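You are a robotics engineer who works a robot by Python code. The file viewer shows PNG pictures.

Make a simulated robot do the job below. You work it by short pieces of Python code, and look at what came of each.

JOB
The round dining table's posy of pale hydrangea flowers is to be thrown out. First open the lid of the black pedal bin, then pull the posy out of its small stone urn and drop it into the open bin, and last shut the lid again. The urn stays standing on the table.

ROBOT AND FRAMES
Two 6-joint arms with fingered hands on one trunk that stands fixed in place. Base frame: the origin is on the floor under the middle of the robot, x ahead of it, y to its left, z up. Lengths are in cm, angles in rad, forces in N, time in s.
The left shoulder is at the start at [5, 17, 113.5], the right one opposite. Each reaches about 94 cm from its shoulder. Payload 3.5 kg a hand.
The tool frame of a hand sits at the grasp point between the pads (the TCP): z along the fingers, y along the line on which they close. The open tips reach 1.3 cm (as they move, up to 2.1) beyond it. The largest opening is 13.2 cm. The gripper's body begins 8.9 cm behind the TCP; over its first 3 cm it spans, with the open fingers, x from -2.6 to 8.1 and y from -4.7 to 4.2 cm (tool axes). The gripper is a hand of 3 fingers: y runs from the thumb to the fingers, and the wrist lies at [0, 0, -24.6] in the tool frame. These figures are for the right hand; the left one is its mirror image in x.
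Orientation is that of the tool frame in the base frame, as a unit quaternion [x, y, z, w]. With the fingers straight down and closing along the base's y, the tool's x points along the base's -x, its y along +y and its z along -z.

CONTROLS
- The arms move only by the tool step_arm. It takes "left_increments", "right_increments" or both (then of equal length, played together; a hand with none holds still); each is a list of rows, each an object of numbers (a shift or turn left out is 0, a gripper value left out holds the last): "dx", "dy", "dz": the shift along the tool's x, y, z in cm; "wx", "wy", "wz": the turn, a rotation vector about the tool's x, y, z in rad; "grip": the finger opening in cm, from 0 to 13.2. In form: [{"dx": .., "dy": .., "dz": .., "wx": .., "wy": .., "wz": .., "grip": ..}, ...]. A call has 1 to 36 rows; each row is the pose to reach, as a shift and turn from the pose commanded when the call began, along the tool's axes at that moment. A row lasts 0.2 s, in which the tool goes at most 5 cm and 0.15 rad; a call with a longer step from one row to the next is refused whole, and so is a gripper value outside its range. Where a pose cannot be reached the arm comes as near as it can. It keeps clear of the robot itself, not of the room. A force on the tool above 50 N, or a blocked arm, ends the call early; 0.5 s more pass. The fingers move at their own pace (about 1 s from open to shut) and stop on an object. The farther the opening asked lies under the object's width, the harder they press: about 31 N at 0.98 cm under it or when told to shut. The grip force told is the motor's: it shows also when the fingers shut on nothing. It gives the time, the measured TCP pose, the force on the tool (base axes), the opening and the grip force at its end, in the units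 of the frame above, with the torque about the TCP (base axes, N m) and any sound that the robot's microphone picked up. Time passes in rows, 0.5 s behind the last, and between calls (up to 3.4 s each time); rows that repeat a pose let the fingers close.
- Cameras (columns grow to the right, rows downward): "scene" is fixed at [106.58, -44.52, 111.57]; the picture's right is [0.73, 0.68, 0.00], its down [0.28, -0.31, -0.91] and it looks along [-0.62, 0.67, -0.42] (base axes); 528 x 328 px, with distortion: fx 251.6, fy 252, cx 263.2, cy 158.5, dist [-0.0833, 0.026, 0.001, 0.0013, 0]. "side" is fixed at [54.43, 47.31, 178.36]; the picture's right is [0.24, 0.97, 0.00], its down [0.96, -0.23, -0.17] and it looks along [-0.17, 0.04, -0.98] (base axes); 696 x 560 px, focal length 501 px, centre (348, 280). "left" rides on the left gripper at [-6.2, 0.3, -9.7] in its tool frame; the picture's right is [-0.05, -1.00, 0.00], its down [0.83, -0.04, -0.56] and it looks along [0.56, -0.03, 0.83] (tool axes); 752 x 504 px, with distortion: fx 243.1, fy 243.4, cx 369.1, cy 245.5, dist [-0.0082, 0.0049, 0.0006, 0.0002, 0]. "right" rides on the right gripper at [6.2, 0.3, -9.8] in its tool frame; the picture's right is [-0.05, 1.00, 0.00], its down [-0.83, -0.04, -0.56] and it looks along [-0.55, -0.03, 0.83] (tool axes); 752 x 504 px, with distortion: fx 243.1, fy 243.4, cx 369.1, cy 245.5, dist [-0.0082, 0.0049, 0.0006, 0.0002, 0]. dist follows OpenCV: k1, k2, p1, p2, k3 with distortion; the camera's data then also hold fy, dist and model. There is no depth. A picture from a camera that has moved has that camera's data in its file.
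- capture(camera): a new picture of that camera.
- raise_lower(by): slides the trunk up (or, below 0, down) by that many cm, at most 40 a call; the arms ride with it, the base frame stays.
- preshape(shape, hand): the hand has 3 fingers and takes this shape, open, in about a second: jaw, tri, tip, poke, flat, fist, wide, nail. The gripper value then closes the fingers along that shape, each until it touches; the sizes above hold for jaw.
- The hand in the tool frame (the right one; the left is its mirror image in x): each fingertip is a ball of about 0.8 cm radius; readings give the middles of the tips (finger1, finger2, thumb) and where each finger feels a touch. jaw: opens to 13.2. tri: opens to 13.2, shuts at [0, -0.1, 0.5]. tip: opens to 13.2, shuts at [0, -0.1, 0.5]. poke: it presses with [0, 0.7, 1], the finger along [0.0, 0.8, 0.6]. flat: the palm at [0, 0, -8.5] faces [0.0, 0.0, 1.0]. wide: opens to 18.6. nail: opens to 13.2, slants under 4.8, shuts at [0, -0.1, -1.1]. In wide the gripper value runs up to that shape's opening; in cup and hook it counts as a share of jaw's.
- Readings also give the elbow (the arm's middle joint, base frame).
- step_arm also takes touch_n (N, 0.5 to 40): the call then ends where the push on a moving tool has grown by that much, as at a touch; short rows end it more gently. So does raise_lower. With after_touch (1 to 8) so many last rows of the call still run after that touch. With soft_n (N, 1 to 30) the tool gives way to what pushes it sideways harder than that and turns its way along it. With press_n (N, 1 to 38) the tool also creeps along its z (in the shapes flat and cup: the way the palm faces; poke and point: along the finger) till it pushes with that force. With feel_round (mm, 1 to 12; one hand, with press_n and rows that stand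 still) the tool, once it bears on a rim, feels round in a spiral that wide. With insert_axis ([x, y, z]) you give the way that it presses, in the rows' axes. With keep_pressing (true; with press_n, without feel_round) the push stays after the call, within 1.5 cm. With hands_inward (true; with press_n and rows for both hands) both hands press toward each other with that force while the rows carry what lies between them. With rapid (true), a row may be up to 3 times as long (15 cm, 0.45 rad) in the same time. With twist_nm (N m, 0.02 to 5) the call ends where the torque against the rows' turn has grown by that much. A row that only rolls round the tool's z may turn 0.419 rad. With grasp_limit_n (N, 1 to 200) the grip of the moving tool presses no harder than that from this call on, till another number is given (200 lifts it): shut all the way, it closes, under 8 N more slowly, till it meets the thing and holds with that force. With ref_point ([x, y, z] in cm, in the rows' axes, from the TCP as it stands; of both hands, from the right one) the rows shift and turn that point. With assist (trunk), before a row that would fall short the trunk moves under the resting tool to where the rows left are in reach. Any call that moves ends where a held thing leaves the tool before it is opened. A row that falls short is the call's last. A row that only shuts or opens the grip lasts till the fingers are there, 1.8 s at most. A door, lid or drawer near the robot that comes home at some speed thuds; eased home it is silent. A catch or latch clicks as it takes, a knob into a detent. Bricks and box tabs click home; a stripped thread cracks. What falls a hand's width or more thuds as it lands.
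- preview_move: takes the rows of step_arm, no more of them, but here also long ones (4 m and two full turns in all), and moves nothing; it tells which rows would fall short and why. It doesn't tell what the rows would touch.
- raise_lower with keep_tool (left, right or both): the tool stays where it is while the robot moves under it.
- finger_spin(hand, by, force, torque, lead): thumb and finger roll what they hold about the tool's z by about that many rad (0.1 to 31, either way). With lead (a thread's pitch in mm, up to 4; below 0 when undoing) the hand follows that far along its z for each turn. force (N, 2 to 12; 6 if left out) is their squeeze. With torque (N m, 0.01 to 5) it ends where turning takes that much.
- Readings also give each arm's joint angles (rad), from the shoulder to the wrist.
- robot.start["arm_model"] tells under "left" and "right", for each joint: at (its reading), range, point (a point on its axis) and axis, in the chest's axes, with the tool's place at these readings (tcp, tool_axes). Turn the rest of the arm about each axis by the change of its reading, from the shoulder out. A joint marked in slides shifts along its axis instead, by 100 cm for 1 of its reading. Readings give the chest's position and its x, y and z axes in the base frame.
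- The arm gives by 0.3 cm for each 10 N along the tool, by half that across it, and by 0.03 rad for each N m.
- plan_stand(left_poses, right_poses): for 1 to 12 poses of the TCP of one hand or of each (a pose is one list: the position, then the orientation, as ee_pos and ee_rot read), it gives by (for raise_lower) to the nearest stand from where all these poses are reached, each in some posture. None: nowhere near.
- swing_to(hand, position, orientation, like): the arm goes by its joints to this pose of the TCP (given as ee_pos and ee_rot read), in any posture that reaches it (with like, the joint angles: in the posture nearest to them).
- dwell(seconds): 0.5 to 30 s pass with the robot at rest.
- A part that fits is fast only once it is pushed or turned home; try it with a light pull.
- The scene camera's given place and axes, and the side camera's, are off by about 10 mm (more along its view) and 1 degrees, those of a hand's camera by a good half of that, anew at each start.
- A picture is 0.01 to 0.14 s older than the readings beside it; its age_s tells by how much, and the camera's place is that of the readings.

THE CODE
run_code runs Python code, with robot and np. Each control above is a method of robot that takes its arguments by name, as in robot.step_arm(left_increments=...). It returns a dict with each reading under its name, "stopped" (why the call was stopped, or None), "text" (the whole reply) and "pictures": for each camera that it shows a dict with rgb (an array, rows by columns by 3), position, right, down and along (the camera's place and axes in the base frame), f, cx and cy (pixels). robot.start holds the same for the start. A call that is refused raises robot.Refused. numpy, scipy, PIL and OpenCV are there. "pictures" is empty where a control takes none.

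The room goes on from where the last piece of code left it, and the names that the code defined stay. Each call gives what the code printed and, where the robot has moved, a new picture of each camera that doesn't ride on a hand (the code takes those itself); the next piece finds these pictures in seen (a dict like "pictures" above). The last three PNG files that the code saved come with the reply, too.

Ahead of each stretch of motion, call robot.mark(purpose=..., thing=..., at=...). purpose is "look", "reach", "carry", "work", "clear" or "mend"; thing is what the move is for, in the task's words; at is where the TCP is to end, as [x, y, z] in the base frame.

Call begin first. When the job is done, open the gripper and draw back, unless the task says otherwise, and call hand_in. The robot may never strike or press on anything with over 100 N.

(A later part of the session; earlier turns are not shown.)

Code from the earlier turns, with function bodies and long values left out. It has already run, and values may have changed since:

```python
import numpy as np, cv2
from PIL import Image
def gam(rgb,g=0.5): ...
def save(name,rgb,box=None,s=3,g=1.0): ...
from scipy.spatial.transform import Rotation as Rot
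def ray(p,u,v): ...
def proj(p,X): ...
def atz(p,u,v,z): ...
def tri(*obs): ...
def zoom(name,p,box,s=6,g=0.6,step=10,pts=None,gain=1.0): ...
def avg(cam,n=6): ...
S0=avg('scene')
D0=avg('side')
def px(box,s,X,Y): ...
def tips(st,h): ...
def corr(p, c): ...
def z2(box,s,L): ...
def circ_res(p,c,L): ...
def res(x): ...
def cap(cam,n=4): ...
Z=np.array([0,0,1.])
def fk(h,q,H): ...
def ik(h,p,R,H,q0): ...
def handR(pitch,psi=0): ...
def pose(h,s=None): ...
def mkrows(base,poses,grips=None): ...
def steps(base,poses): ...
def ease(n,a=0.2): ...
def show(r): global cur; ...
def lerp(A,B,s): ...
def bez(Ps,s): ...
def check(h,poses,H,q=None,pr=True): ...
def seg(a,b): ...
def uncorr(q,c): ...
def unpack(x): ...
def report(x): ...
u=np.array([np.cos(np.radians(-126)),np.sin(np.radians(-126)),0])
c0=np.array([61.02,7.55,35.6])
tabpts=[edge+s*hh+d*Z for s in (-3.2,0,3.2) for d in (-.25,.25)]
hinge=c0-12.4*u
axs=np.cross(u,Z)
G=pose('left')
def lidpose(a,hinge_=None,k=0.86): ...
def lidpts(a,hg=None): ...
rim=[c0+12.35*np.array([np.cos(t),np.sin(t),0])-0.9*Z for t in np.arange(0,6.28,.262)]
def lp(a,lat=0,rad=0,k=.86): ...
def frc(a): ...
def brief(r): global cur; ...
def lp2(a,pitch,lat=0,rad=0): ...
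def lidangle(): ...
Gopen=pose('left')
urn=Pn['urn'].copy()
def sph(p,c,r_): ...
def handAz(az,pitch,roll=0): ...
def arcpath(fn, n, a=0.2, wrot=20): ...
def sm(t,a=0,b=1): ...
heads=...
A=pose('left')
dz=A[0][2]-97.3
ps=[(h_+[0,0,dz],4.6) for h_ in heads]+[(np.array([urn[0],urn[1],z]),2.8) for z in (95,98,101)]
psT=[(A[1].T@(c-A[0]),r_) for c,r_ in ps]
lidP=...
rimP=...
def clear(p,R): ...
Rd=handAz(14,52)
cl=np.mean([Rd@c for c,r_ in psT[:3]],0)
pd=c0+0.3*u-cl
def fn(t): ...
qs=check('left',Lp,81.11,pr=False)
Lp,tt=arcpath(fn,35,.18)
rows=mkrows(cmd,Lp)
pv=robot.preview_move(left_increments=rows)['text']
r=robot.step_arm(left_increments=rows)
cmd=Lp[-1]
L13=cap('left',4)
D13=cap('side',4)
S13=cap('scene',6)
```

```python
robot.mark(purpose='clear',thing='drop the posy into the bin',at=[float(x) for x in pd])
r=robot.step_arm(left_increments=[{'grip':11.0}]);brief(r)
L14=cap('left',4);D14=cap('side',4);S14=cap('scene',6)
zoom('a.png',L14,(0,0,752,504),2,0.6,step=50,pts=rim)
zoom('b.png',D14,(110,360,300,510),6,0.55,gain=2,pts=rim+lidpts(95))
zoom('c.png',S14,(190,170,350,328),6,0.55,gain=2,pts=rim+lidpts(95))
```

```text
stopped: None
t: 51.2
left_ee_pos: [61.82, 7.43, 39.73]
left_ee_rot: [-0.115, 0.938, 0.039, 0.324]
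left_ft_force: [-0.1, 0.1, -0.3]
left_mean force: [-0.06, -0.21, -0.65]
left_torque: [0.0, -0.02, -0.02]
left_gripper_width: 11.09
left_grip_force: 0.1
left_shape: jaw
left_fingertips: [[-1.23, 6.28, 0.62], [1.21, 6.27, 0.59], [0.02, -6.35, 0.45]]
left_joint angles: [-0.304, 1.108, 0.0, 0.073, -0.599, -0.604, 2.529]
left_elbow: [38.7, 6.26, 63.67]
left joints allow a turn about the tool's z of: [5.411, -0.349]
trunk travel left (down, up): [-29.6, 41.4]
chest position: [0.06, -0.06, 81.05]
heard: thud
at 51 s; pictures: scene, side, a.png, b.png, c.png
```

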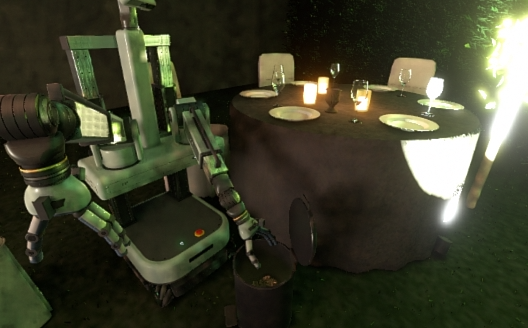

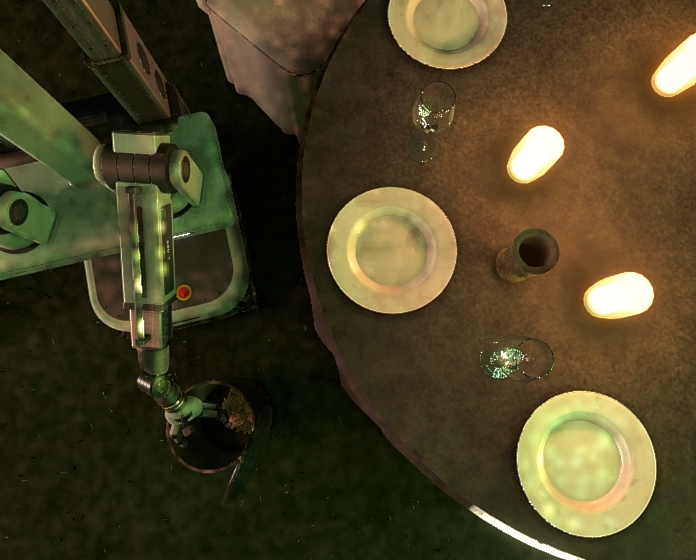

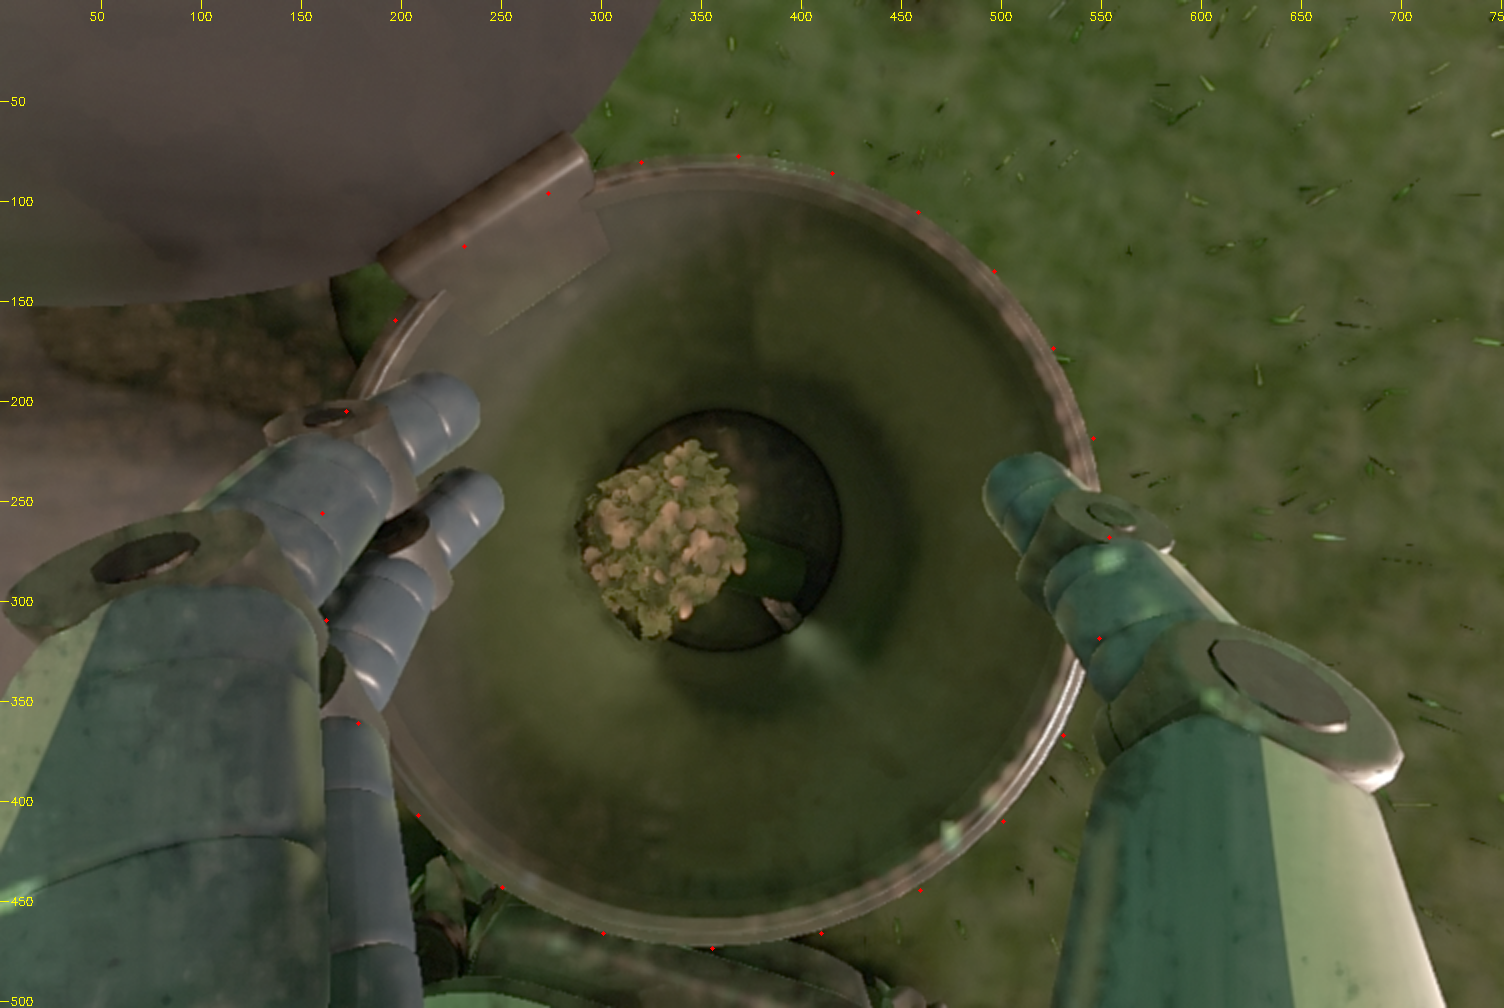

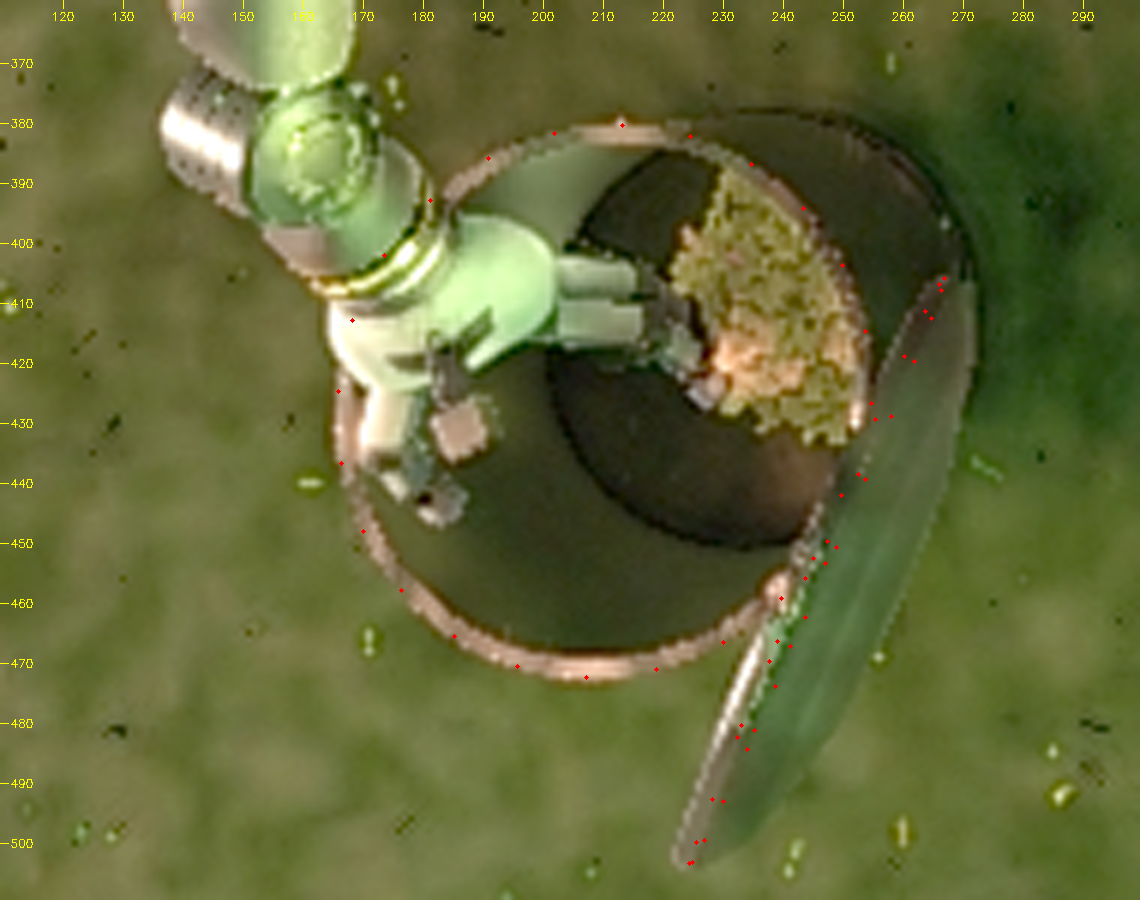

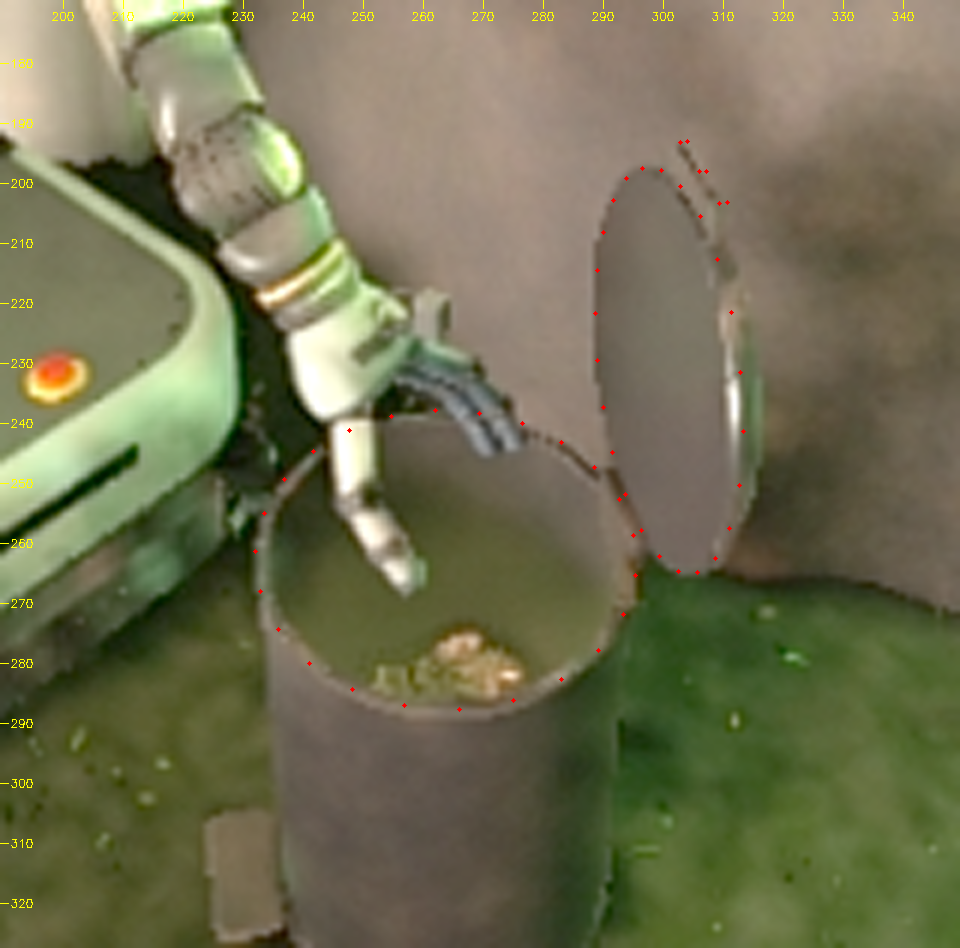

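```python
GT=lp2(95,84.2,.22,.05);print(GT[0],Gopen[0],Rot.from_matrix(GT[1].T@Gopen[1]).magnitude())
A=pose('left')
top=GT[0]-GT[1][:,2]*14
fn2=lambda t:(bez([A[0],[60,5,62],[63.5,10.5,71],top+[0.3,0.3,0],GT[0]],t),lerp(A,GT,sm(t,0,.72))[1])
Lp,tt=arcpath(fn2,19,.25,wrot=28);print(steps(A,Lp))
gr=[11-7.2*sm(t,0,.5) for t in tt]
qs=check('left',Lp,81.05,pr=False)
def handpts(g):
    y=g/2+.85
    P=[[x,yy,z] for x in (-1.2,1.2) for yy,z in ((y,.5),(max(y*.75,4.6),-3.3),(3,-8.9))]+[[0,-y,.5],[0,-max(y*.75,4.6),-3.3],[0,-3,-8.9],[-7,0,-9.5],[3,0,-10]]
    return np.array(P)
for (p,R),q,g in zip(Lp,qs,gr):
    X=p+handpts(g)@R.T
    print(p,q,round(g,1),round(np.linalg.norm(X[:,None]-lidP[None],axis=2).min(),1))
rows=mkrows(A,Lp,gr)
print(robot.preview_move(left_increments=rows)['text'])
```

```text
[70.08 19.67 61.17] [70.12 19.81 61.27] 0.0050138606365548255
(np.float64(3.3500774442095853), 0.11128945449378323)
[61.77  7.37 40.34] [-0.31  1.12  0.    0.07 -0.59 -0.61  2.53] 11.0 7.5
[61.65  7.2  42.08] [-0.31  1.15  0.    0.06 -0.57 -0.64  2.49] 10.9 7.8
[61.5   7.02 44.76] [-0.31  1.21  0.    0.05 -0.52 -0.69  2.43] 10.7 8.4
[61.4   6.91 47.99] [-0.31  1.28  0.    0.04 -0.45 -0.77  2.32] 10.2 8.8
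[61.4   6.97 51.29] [-0.29  1.36  0.    0.04 -0.37 -0.85  2.18] 9.5 9.2
[61.52  7.19 54.32] [-0.28  1.44  0.    0.04 -0.3  -0.95  2.04] 8.6 9.4
[61.75  7.56 57.06] [-0.25  1.52  0.    0.04 -0.23 -1.06  1.89] 7.6 9.4
[62.08  8.07 59.52] [-0.23  1.58  0.    0.05 -0.18 -1.16  1.75] 6.5 9.3
[62.49  8.71 61.72] [-0.2   1.64  0.    0.07 -0.14 -1.27  1.62] 5.6 9.2
[63.    9.47 63.7 ] [-0.17  1.69  0.    0.09 -0.11 -1.37  1.5 ] 4.8 9.2
[63.6  10.37 65.46] [-0.15  1.72  0.    0.11 -0.09 -1.46  1.38] 4.1 9.0
[64.32 11.42 67.01] [-0.13  1.75  0.    0.14 -0.08 -1.55  1.26] 3.8 8.9
[65.2  12.71 68.33] [-0.1   1.77  0.    0.16 -0.08 -1.63  1.15] 3.8 8.6
[66.39 14.43 69.29] [-0.08  1.78  0.    0.19 -0.08 -1.7   1.03] 3.8 8.2
[68.25 17.09 68.77] [-0.03  1.77  0.    0.21 -0.09 -1.7   0.96] 3.8 6.8
[69.45 18.77 66.13] [-0.    1.72  0.    0.21 -0.08 -1.66  0.94] 3.8 4.4
[69.9  19.42 63.53] [ 0.01  1.68  0.    0.22 -0.08 -1.61  0.93] 3.8 2.7
[70.05 19.62 61.78] [ 0.01  1.65  0.    0.22 -0.08 -1.59  0.93] 3.8 2.4
[70.08 19.67 61.17] [ 0.01  1.64  0.    0.22 -0.08 -1.58  0.93] 3.8 2.1
every row is in reach
left fingertips at the last pose, as now bent (base frame): [[74.8, 24.2, 61.2], [72.8, 25.6, 61.2], [66.4, 14.6, 60.1]]
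at 51 s; pictures: scene, side
```

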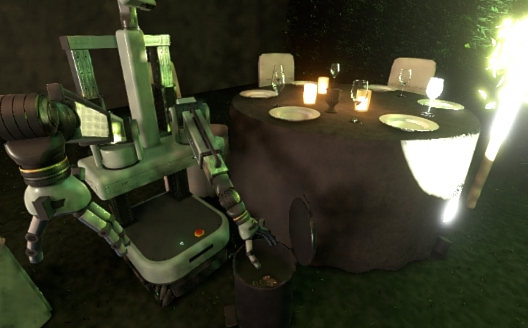

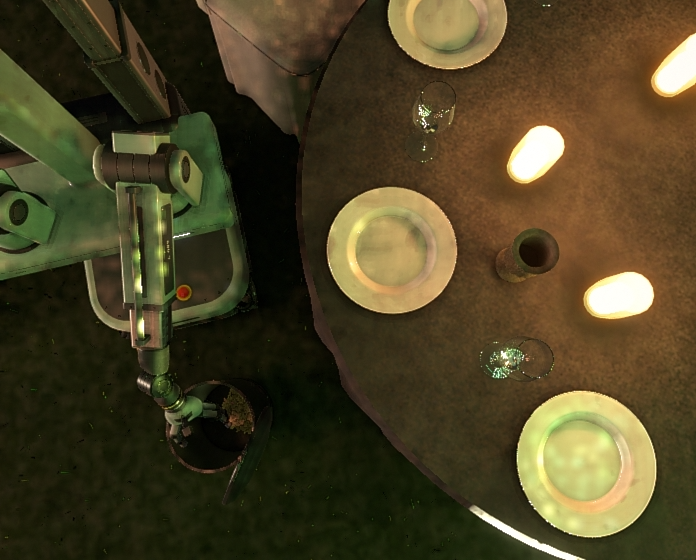

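```python
robot.mark(purpose='reach',thing='tab of the open bin lid',at=[float(x) for x in GT[0]])
r=robot.step_arm(left_increments=rows);brief(r)
print(lidangle())
L15=cap('left',4)
zoom('a.png',L15,(260,100,480,330),4,0.55,step=20,gain=1.3,pts=lidpts(95))
```

```text
stopped: None
t: 55.6
left_ee_pos: [70.09, 19.73, 61.16]
left_ee_rot: [0.307, 0.95, 0.048, 0.017]
left_ft_force: [0.4, -0.2, 0.0]
left_torque: [0.01, -0.01, 0.01]
left_gripper_width: 3.86
left_grip_force: 0.0
left_shape: jaw
left_fingertips: [[-1.19, 2.71, 0.47], [1.26, 2.73, 0.52], [0.01, -2.7, 0.39]]
left_joint angles: [0.01, 1.644, 0.0, 0.216, -0.082, -1.58, 0.932]
left_elbow: [58.71, 17.67, 84.87]
left joints allow a turn about the tool's z of: [3.84, -2.094]
trunk travel left (down, up): [-29.6, 41.4]
chest position: [0.08, -0.04, 81.05]
(np.float64(95.117764535242), np.float64(0.044691305374637835), np.float64(0.1906395482293517))
at 56 s; pictures: scene, side, a.png
```

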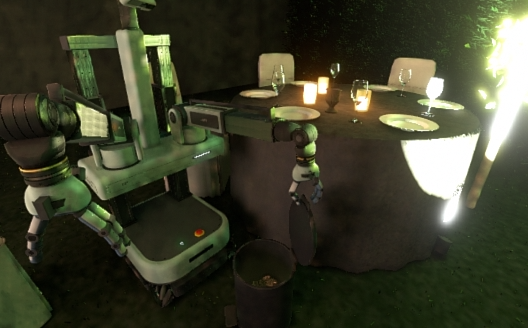

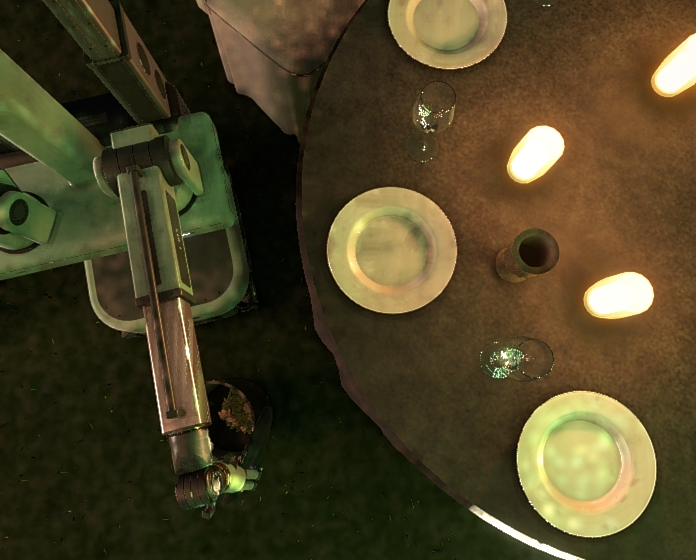

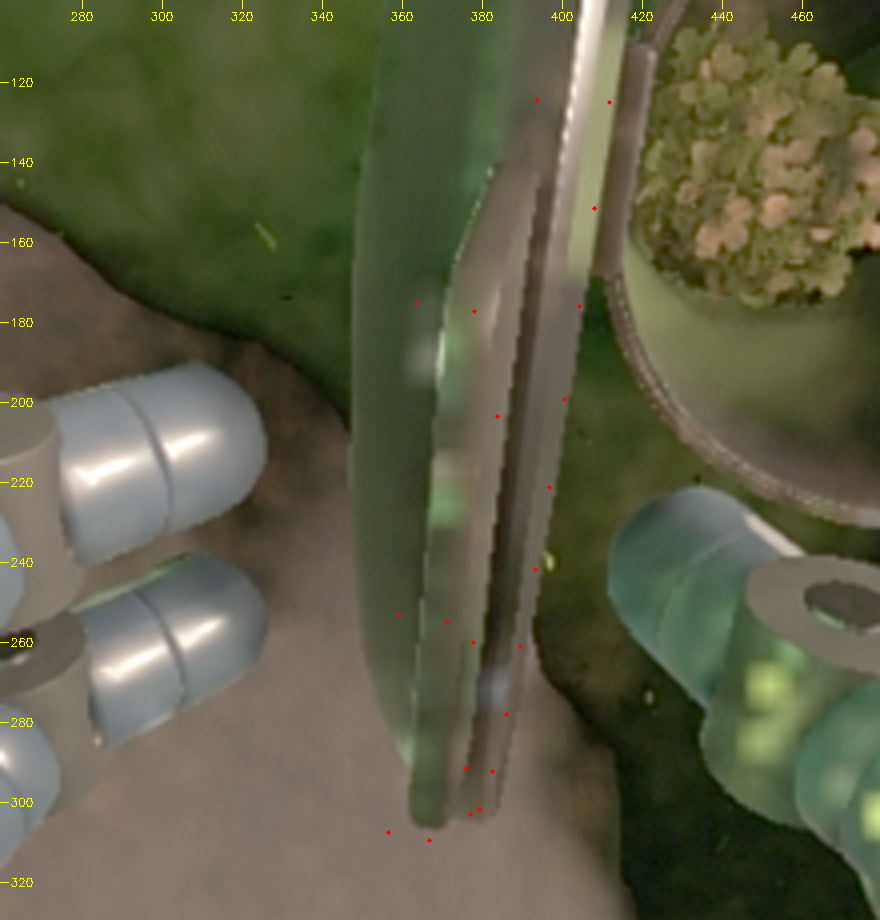

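```python
robot.mark(purpose='work',thing='shut the lid of the black pedal bin',at=[float(x) for x in G[0]])
r=robot.step_arm(left_increments=[{'grip':0.0}],grasp_limit_n=9);brief(r)
assert 0.15<r['left_gripper_width']<0.9 and r['stopped'] is None
def closepose(a):
    return lp2(a,np.interp(a,[0,82,95],[6,76.5,84.2]),np.interp(a,[0,45,82,95],[0,.11,.2,.22]),np.interp(a,[0,45,82,95],[-.03,-.1,.02,.05]))
n=26;t=(np.arange(n)+.5)/n;v=np.sin(np.minimum(1,t/.15)*np.pi/2)*np.sin(np.minimum(1,(1-t)/.42)*np.pi/2)**1.4;s=np.cumsum(v)/v.sum()
angs=95*(1-s);print(angs)
Lp=[closepose(a) for a in angs];print(steps(GT,Lp))
r=robot.step_arm(left_increments=mkrows(GT,Lp+[Lp[-1]]*2));brief(r);cmd=Lp[-1];frc(0);print(lidangle())
L16=cap('left',4);S16=cap('scene',6)
zoom('a.png',L16,(260,100,480,330),4,0.55,step=20,gain=1.3,pts=tabpts)
zoom('c.png',S16,(190,200,330,328),6,0.55,gain=2,pts=rim)
```

```text
stopped: None
t: 57.9
left_ee_pos: [70.11, 19.71, 61.12]
left_ee_rot: [0.307, 0.95, 0.048, 0.017]
left_ft_force: [-0.2, 0.3, -1.1]
left_mean force: [-0.18, 0.17, 0.13]
left_torque: [-0.03, 0.01, 0.01]
left_gripper_width: 0.29
left_grip_force: 8.7
left_shape: jaw
left_fingertips: [[-1.26, 0.63, 0.54], [1.25, 0.62, 0.53], [0.05, -1.21, 0.41]]
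left_touch: [[-1.05, 0.06, 0.42], [1.21, 0.08, 0.28], [0.05, -0.49, 0.51]]
left_joint angles: [0.01, 1.642, 0.0, 0.216, -0.082, -1.578, 0.932]
left_elbow: [58.37, 17.65, 85.05]
left joints allow a turn about the tool's z of: [3.84, -2.094]
trunk travel left (down, up): [-29.6, 41.4]
chest position: [0.08, -0.04, 81.05]
[94.05 91.33 87.3  82.59 77.82 73.05 68.27 63.5  58.73 53.96 49.19 44.41 39.64 34.87 30.1  25.34 20.7  16.33 12.33  8.81  5.85  3.5   1.78  0.67
  0.12 -0.  ]
(np.float64(2.1818758019926845), 0.07160808551748897)
stopped: None
t: 63.7
left_ee_pos: [52.93, -3.6, 35.66]
left_ee_rot: [0.23, 0.705, 0.637, 0.209]
left_ft_force: [2.1, 3.7, 2.5]
left_mean force: [1.89, 3.01, 2.6]
left_torque: [0.07, -0.04, -0.02]
left_gripper_width: 0.07
left_grip_force: 9.1
left_shape: jaw
left_fingertips: [[-1.14, 0.63, 0.61], [1.25, 0.62, 0.53], [0.05, -1.21, 0.41]]
left_touch: [[-1.23, -0.08, 0.6], [1.13, -0.03, 0.61], [0.03, -0.52, 0.31]]
left_joint angles: [-0.88, 0.885, 0.0, 0.257, -1.335, -1.693, 2.286]
left_elbow: [33.88, -17.25, 44.27]
left joints allow a turn about the tool's z of: [5.236, -0.698]
trunk travel left (down, up): [-29.6, 41.4]
chest position: [0.05, -0.07, 81.05]
radial -3.55 tangent 2.60 lateral -0.24 pos err [0.05 0.04 0.09]
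(np.float64(0.20385830722008516), np.float64(-0.08765463795525008), np.float64(0.021632196477993016))
at 64 s; pictures: scene, side, a.png, c.png
```

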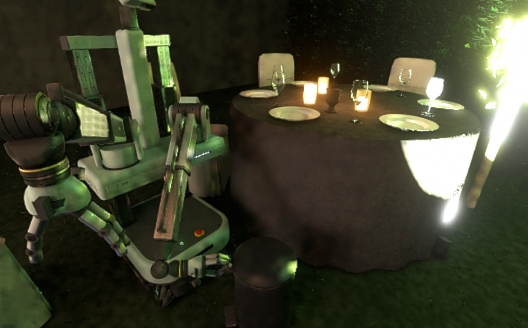

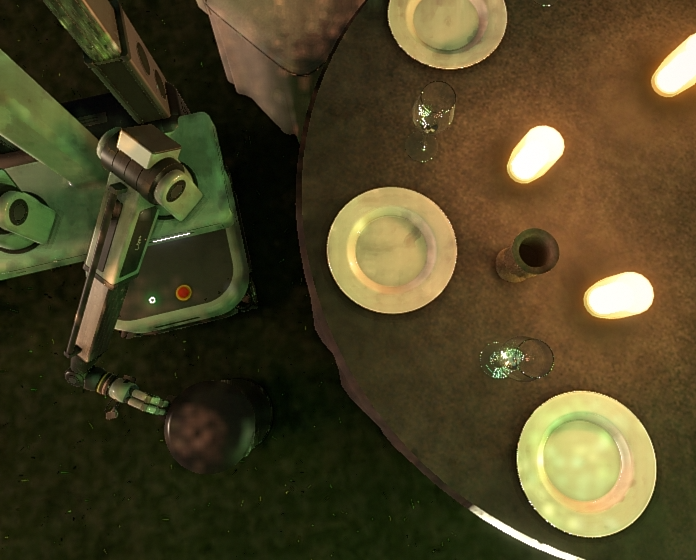

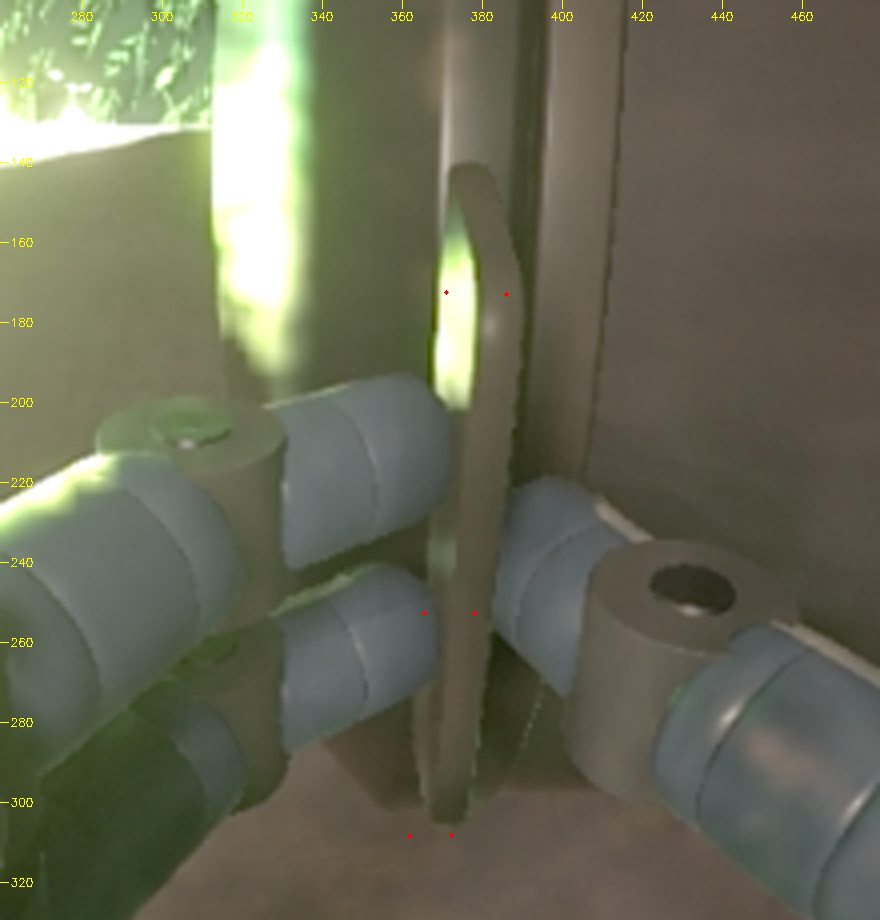

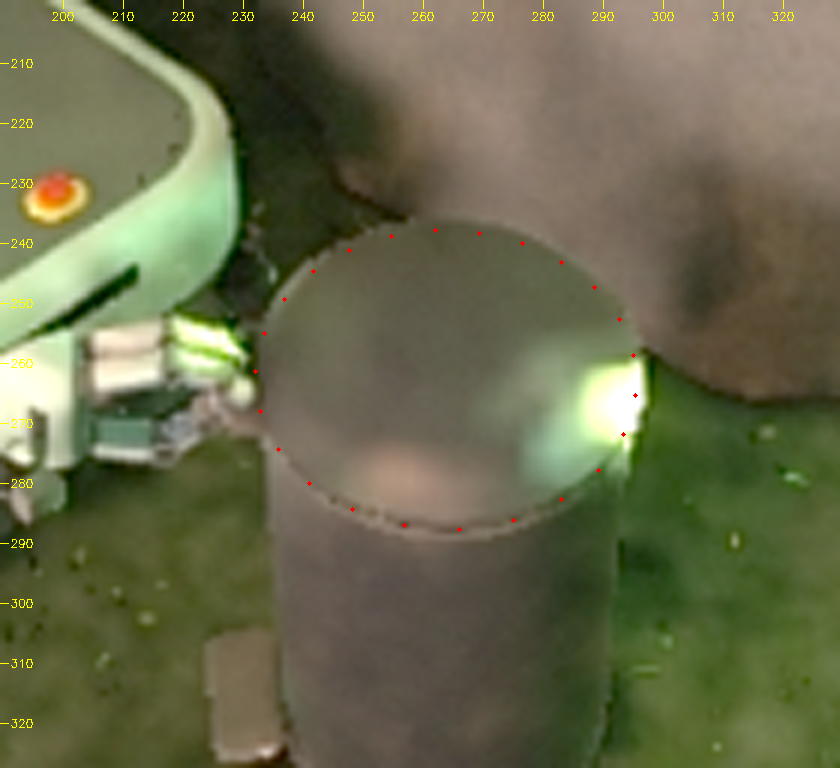

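```python
A=cmd;endp=A[0]+9*u+20*Z
fn3=lambda t:(bez([A[0],A[0]+7*u+.5*Z,A[0]+9*u+7*Z,endp],t),A[1])
Lp,tt=arcpath(fn3,11,.3)
gr=[3.5,3.5]+[3.5+9.7*sm(t,.3,.9) for t in tt]
rows=mkrows(A,[A,A]+Lp,gr)
pv=robot.preview_move(left_increments=rows)['text'];print(pv)
assert pv.startswith('every row')
robot.mark(purpose='clear',thing='shut lid of the bin',at=[float(x) for x in endp])
r=robot.step_arm(left_increments=rows);brief(r)
L17=cap('left',4);S17=cap('scene',8);D17=cap('side',8)
zoom('a.png',L17,(400,0,752,300),3,0.55,step=20,gain=1.3,pts=tabpts)
def pair(name,P1,P2,s,g):
    Image.fromarray(cv2.resize(np.hstack([gam(P1,g),gam(P2,g)]),None,fx=s,fy=s,interpolation=cv2.INTER_CUBIC)).save(name)
pair('b.png',D0['rgb'][:,140:],D17['rgb'][:,140:],1.6,.6)
pair('c.png',S0['rgb'][40:,200:470],S17['rgb'][40:,200:470],3.2,.55)
```

```text
every row is in reach
left fingertips at the last pose, as now bent (base frame): [[49.0, -11.1, 56.1], [47.0, -9.7, 56.1], [47.8, -10.7, 54.3]]
stopped: None
t: 69.2
left_ee_pos: [47.63, -10.99, 55.61]
left_ee_rot: [0.228, 0.707, 0.636, 0.207]
left_ft_force: [-0.1, 0.6, 0.5]
left_torque: [0.01, 0.02, 0.01]
left_gripper_width: 13.09
left_grip_force: 0.1
left_shape: jaw
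left_fingertips: [[-1.19, 7.45, 0.52], [1.15, 7.43, 0.48], [-0.01, -7.49, 0.37]]
left_joint angles: [-1.035, 1.18, 0.0, 0.18, -1.306, -1.902, 2.03]
left_elbow: [28.69, -22.97, 62.1]
left joints allow a turn about the tool's z of: [4.887, -0.873]
trunk travel left (down, up): [-29.6, 41.4]
chest position: [0.05, -0.08, 81.05]
at 69 s; pictures: scene, side, a.png, b.png, c.png
```

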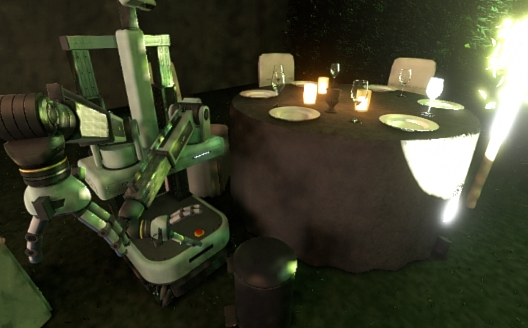

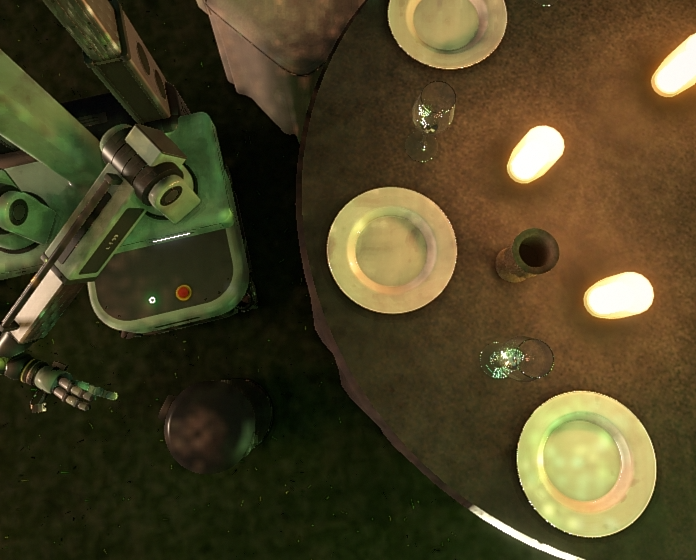

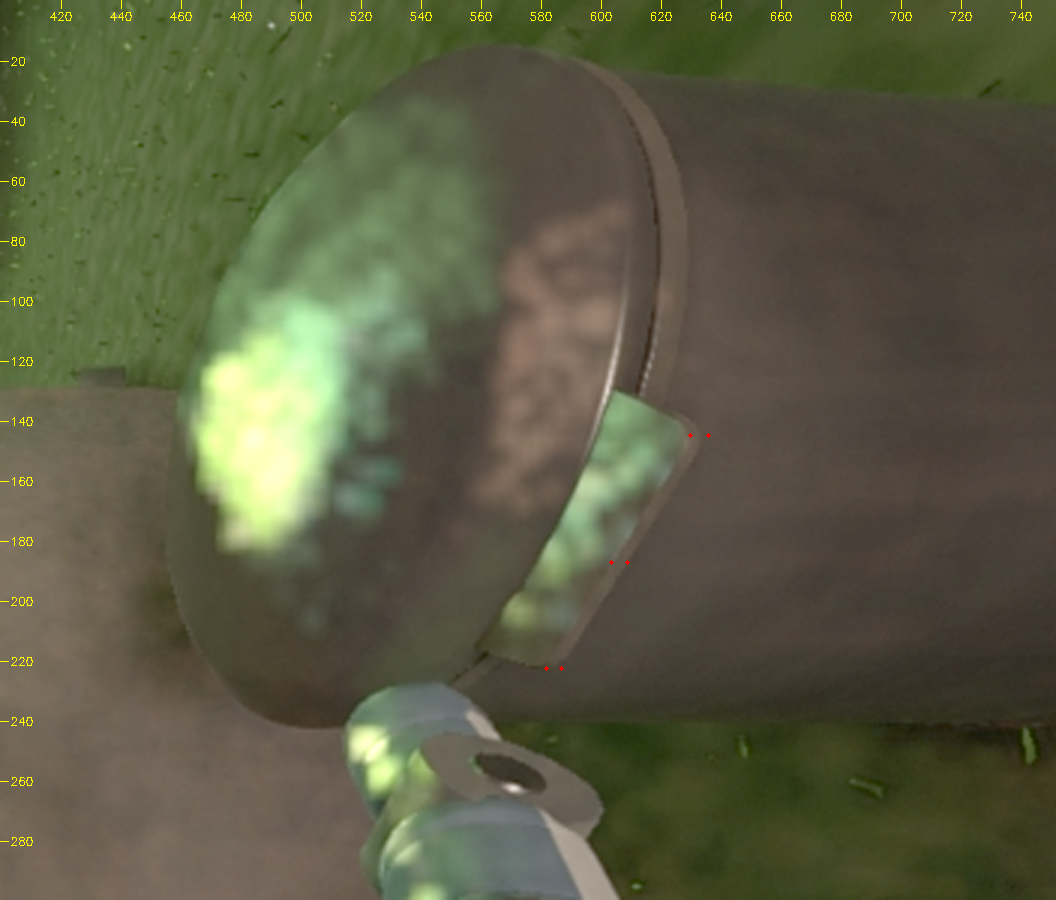

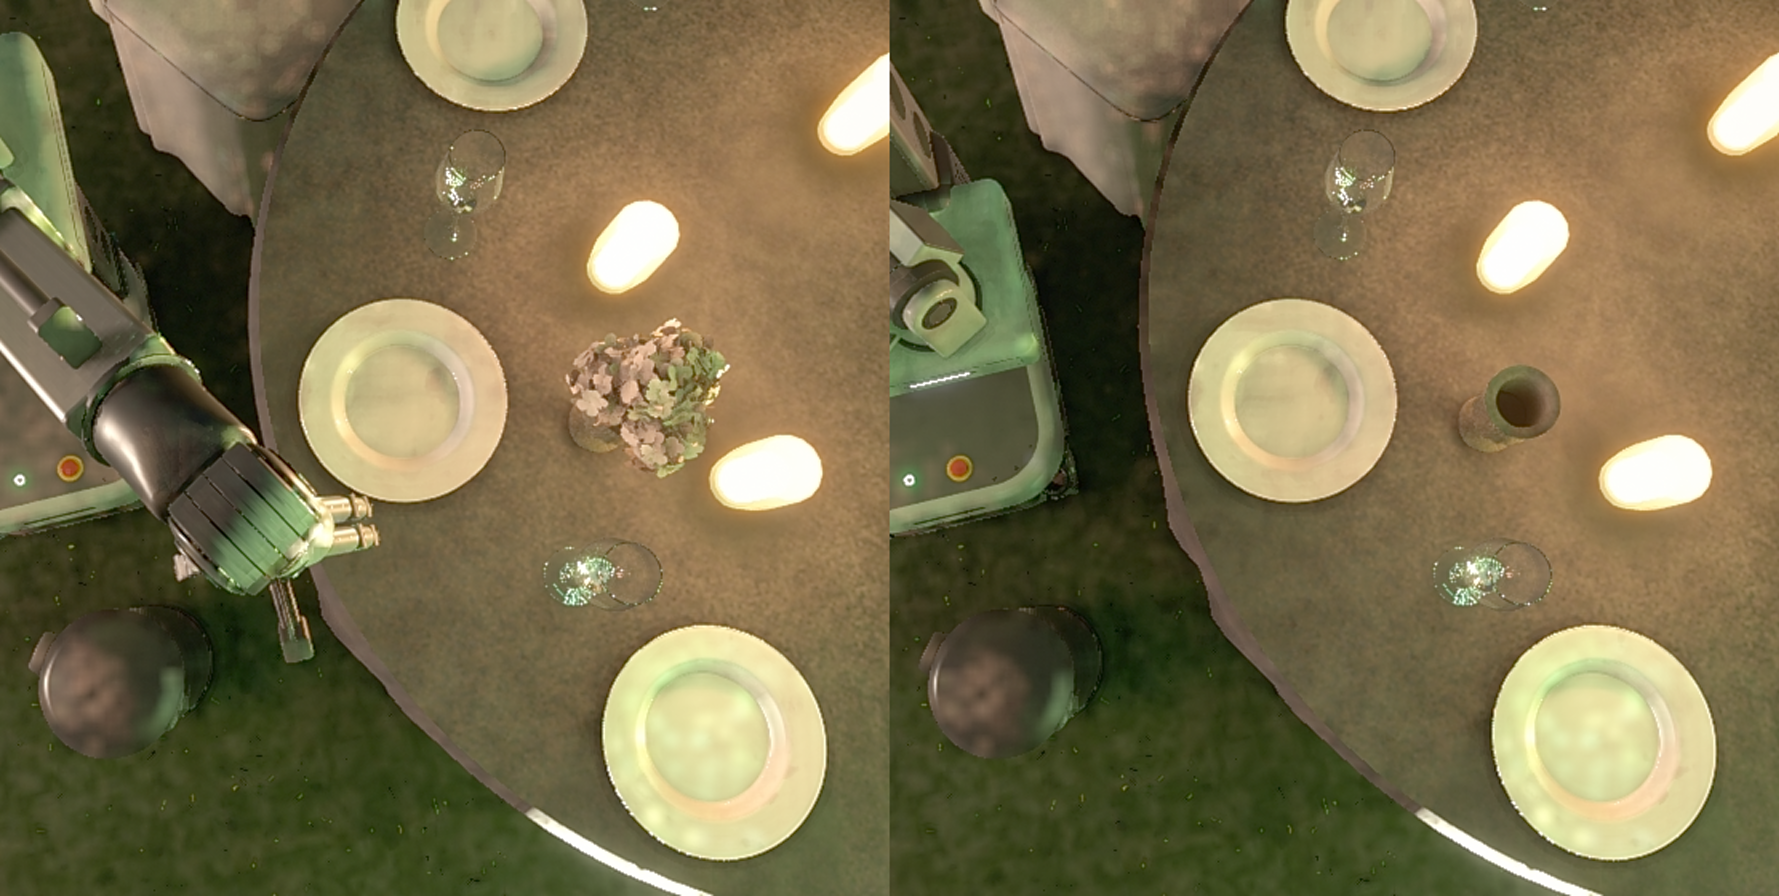

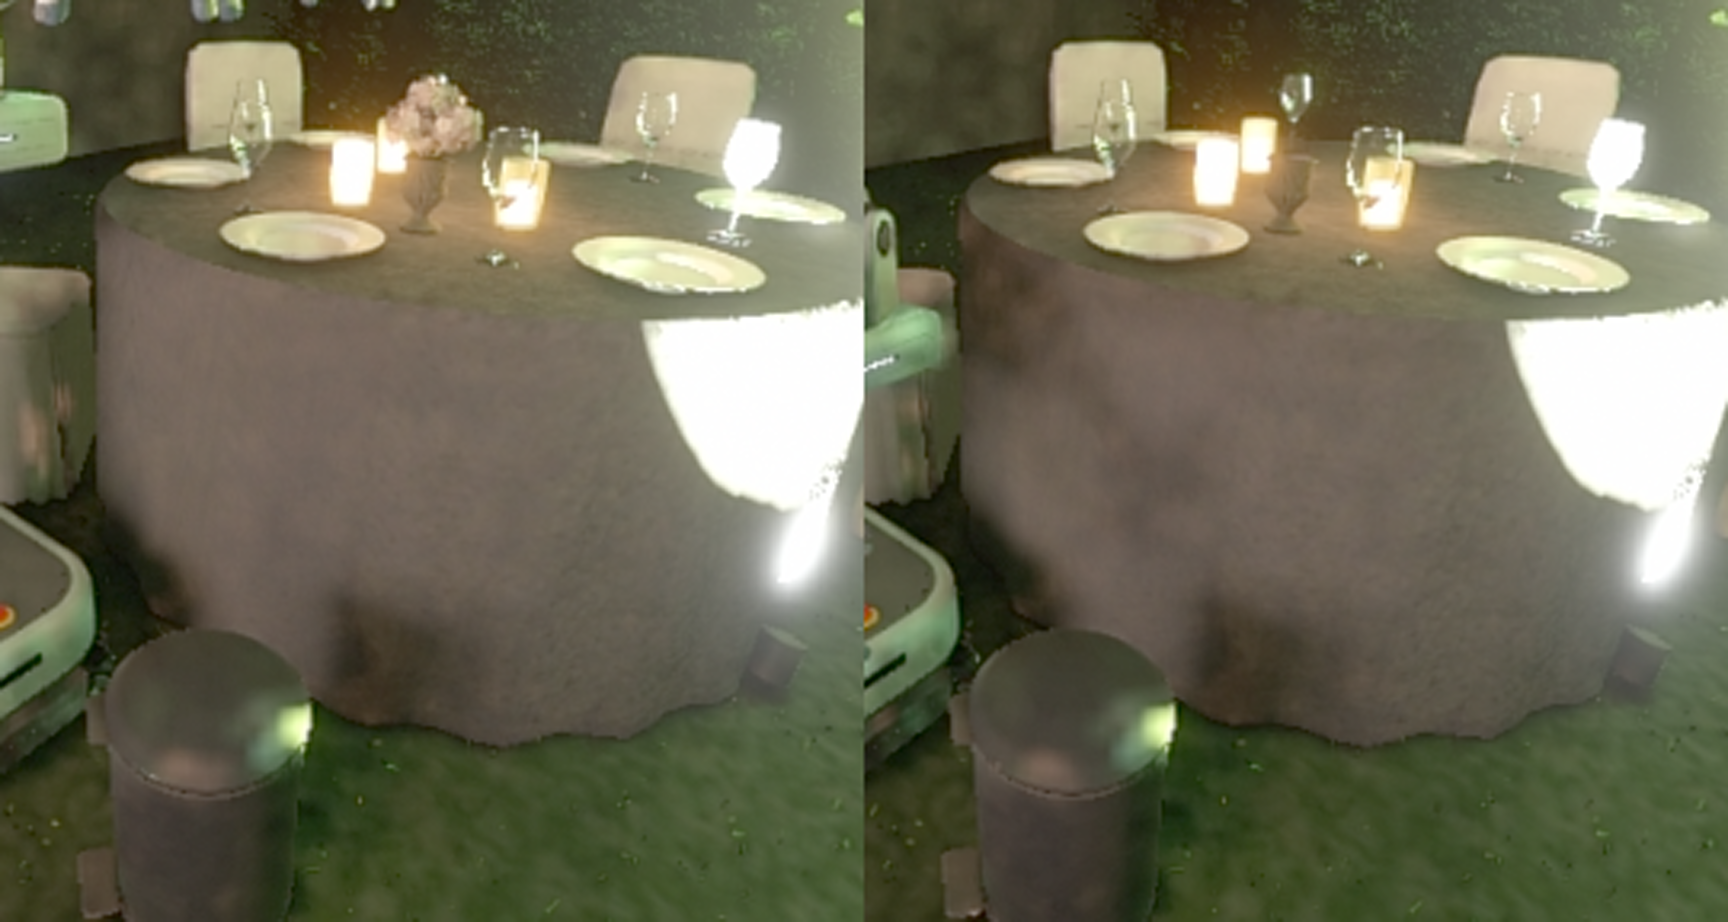

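Request:
hand_in()

```text
Handed in.
```

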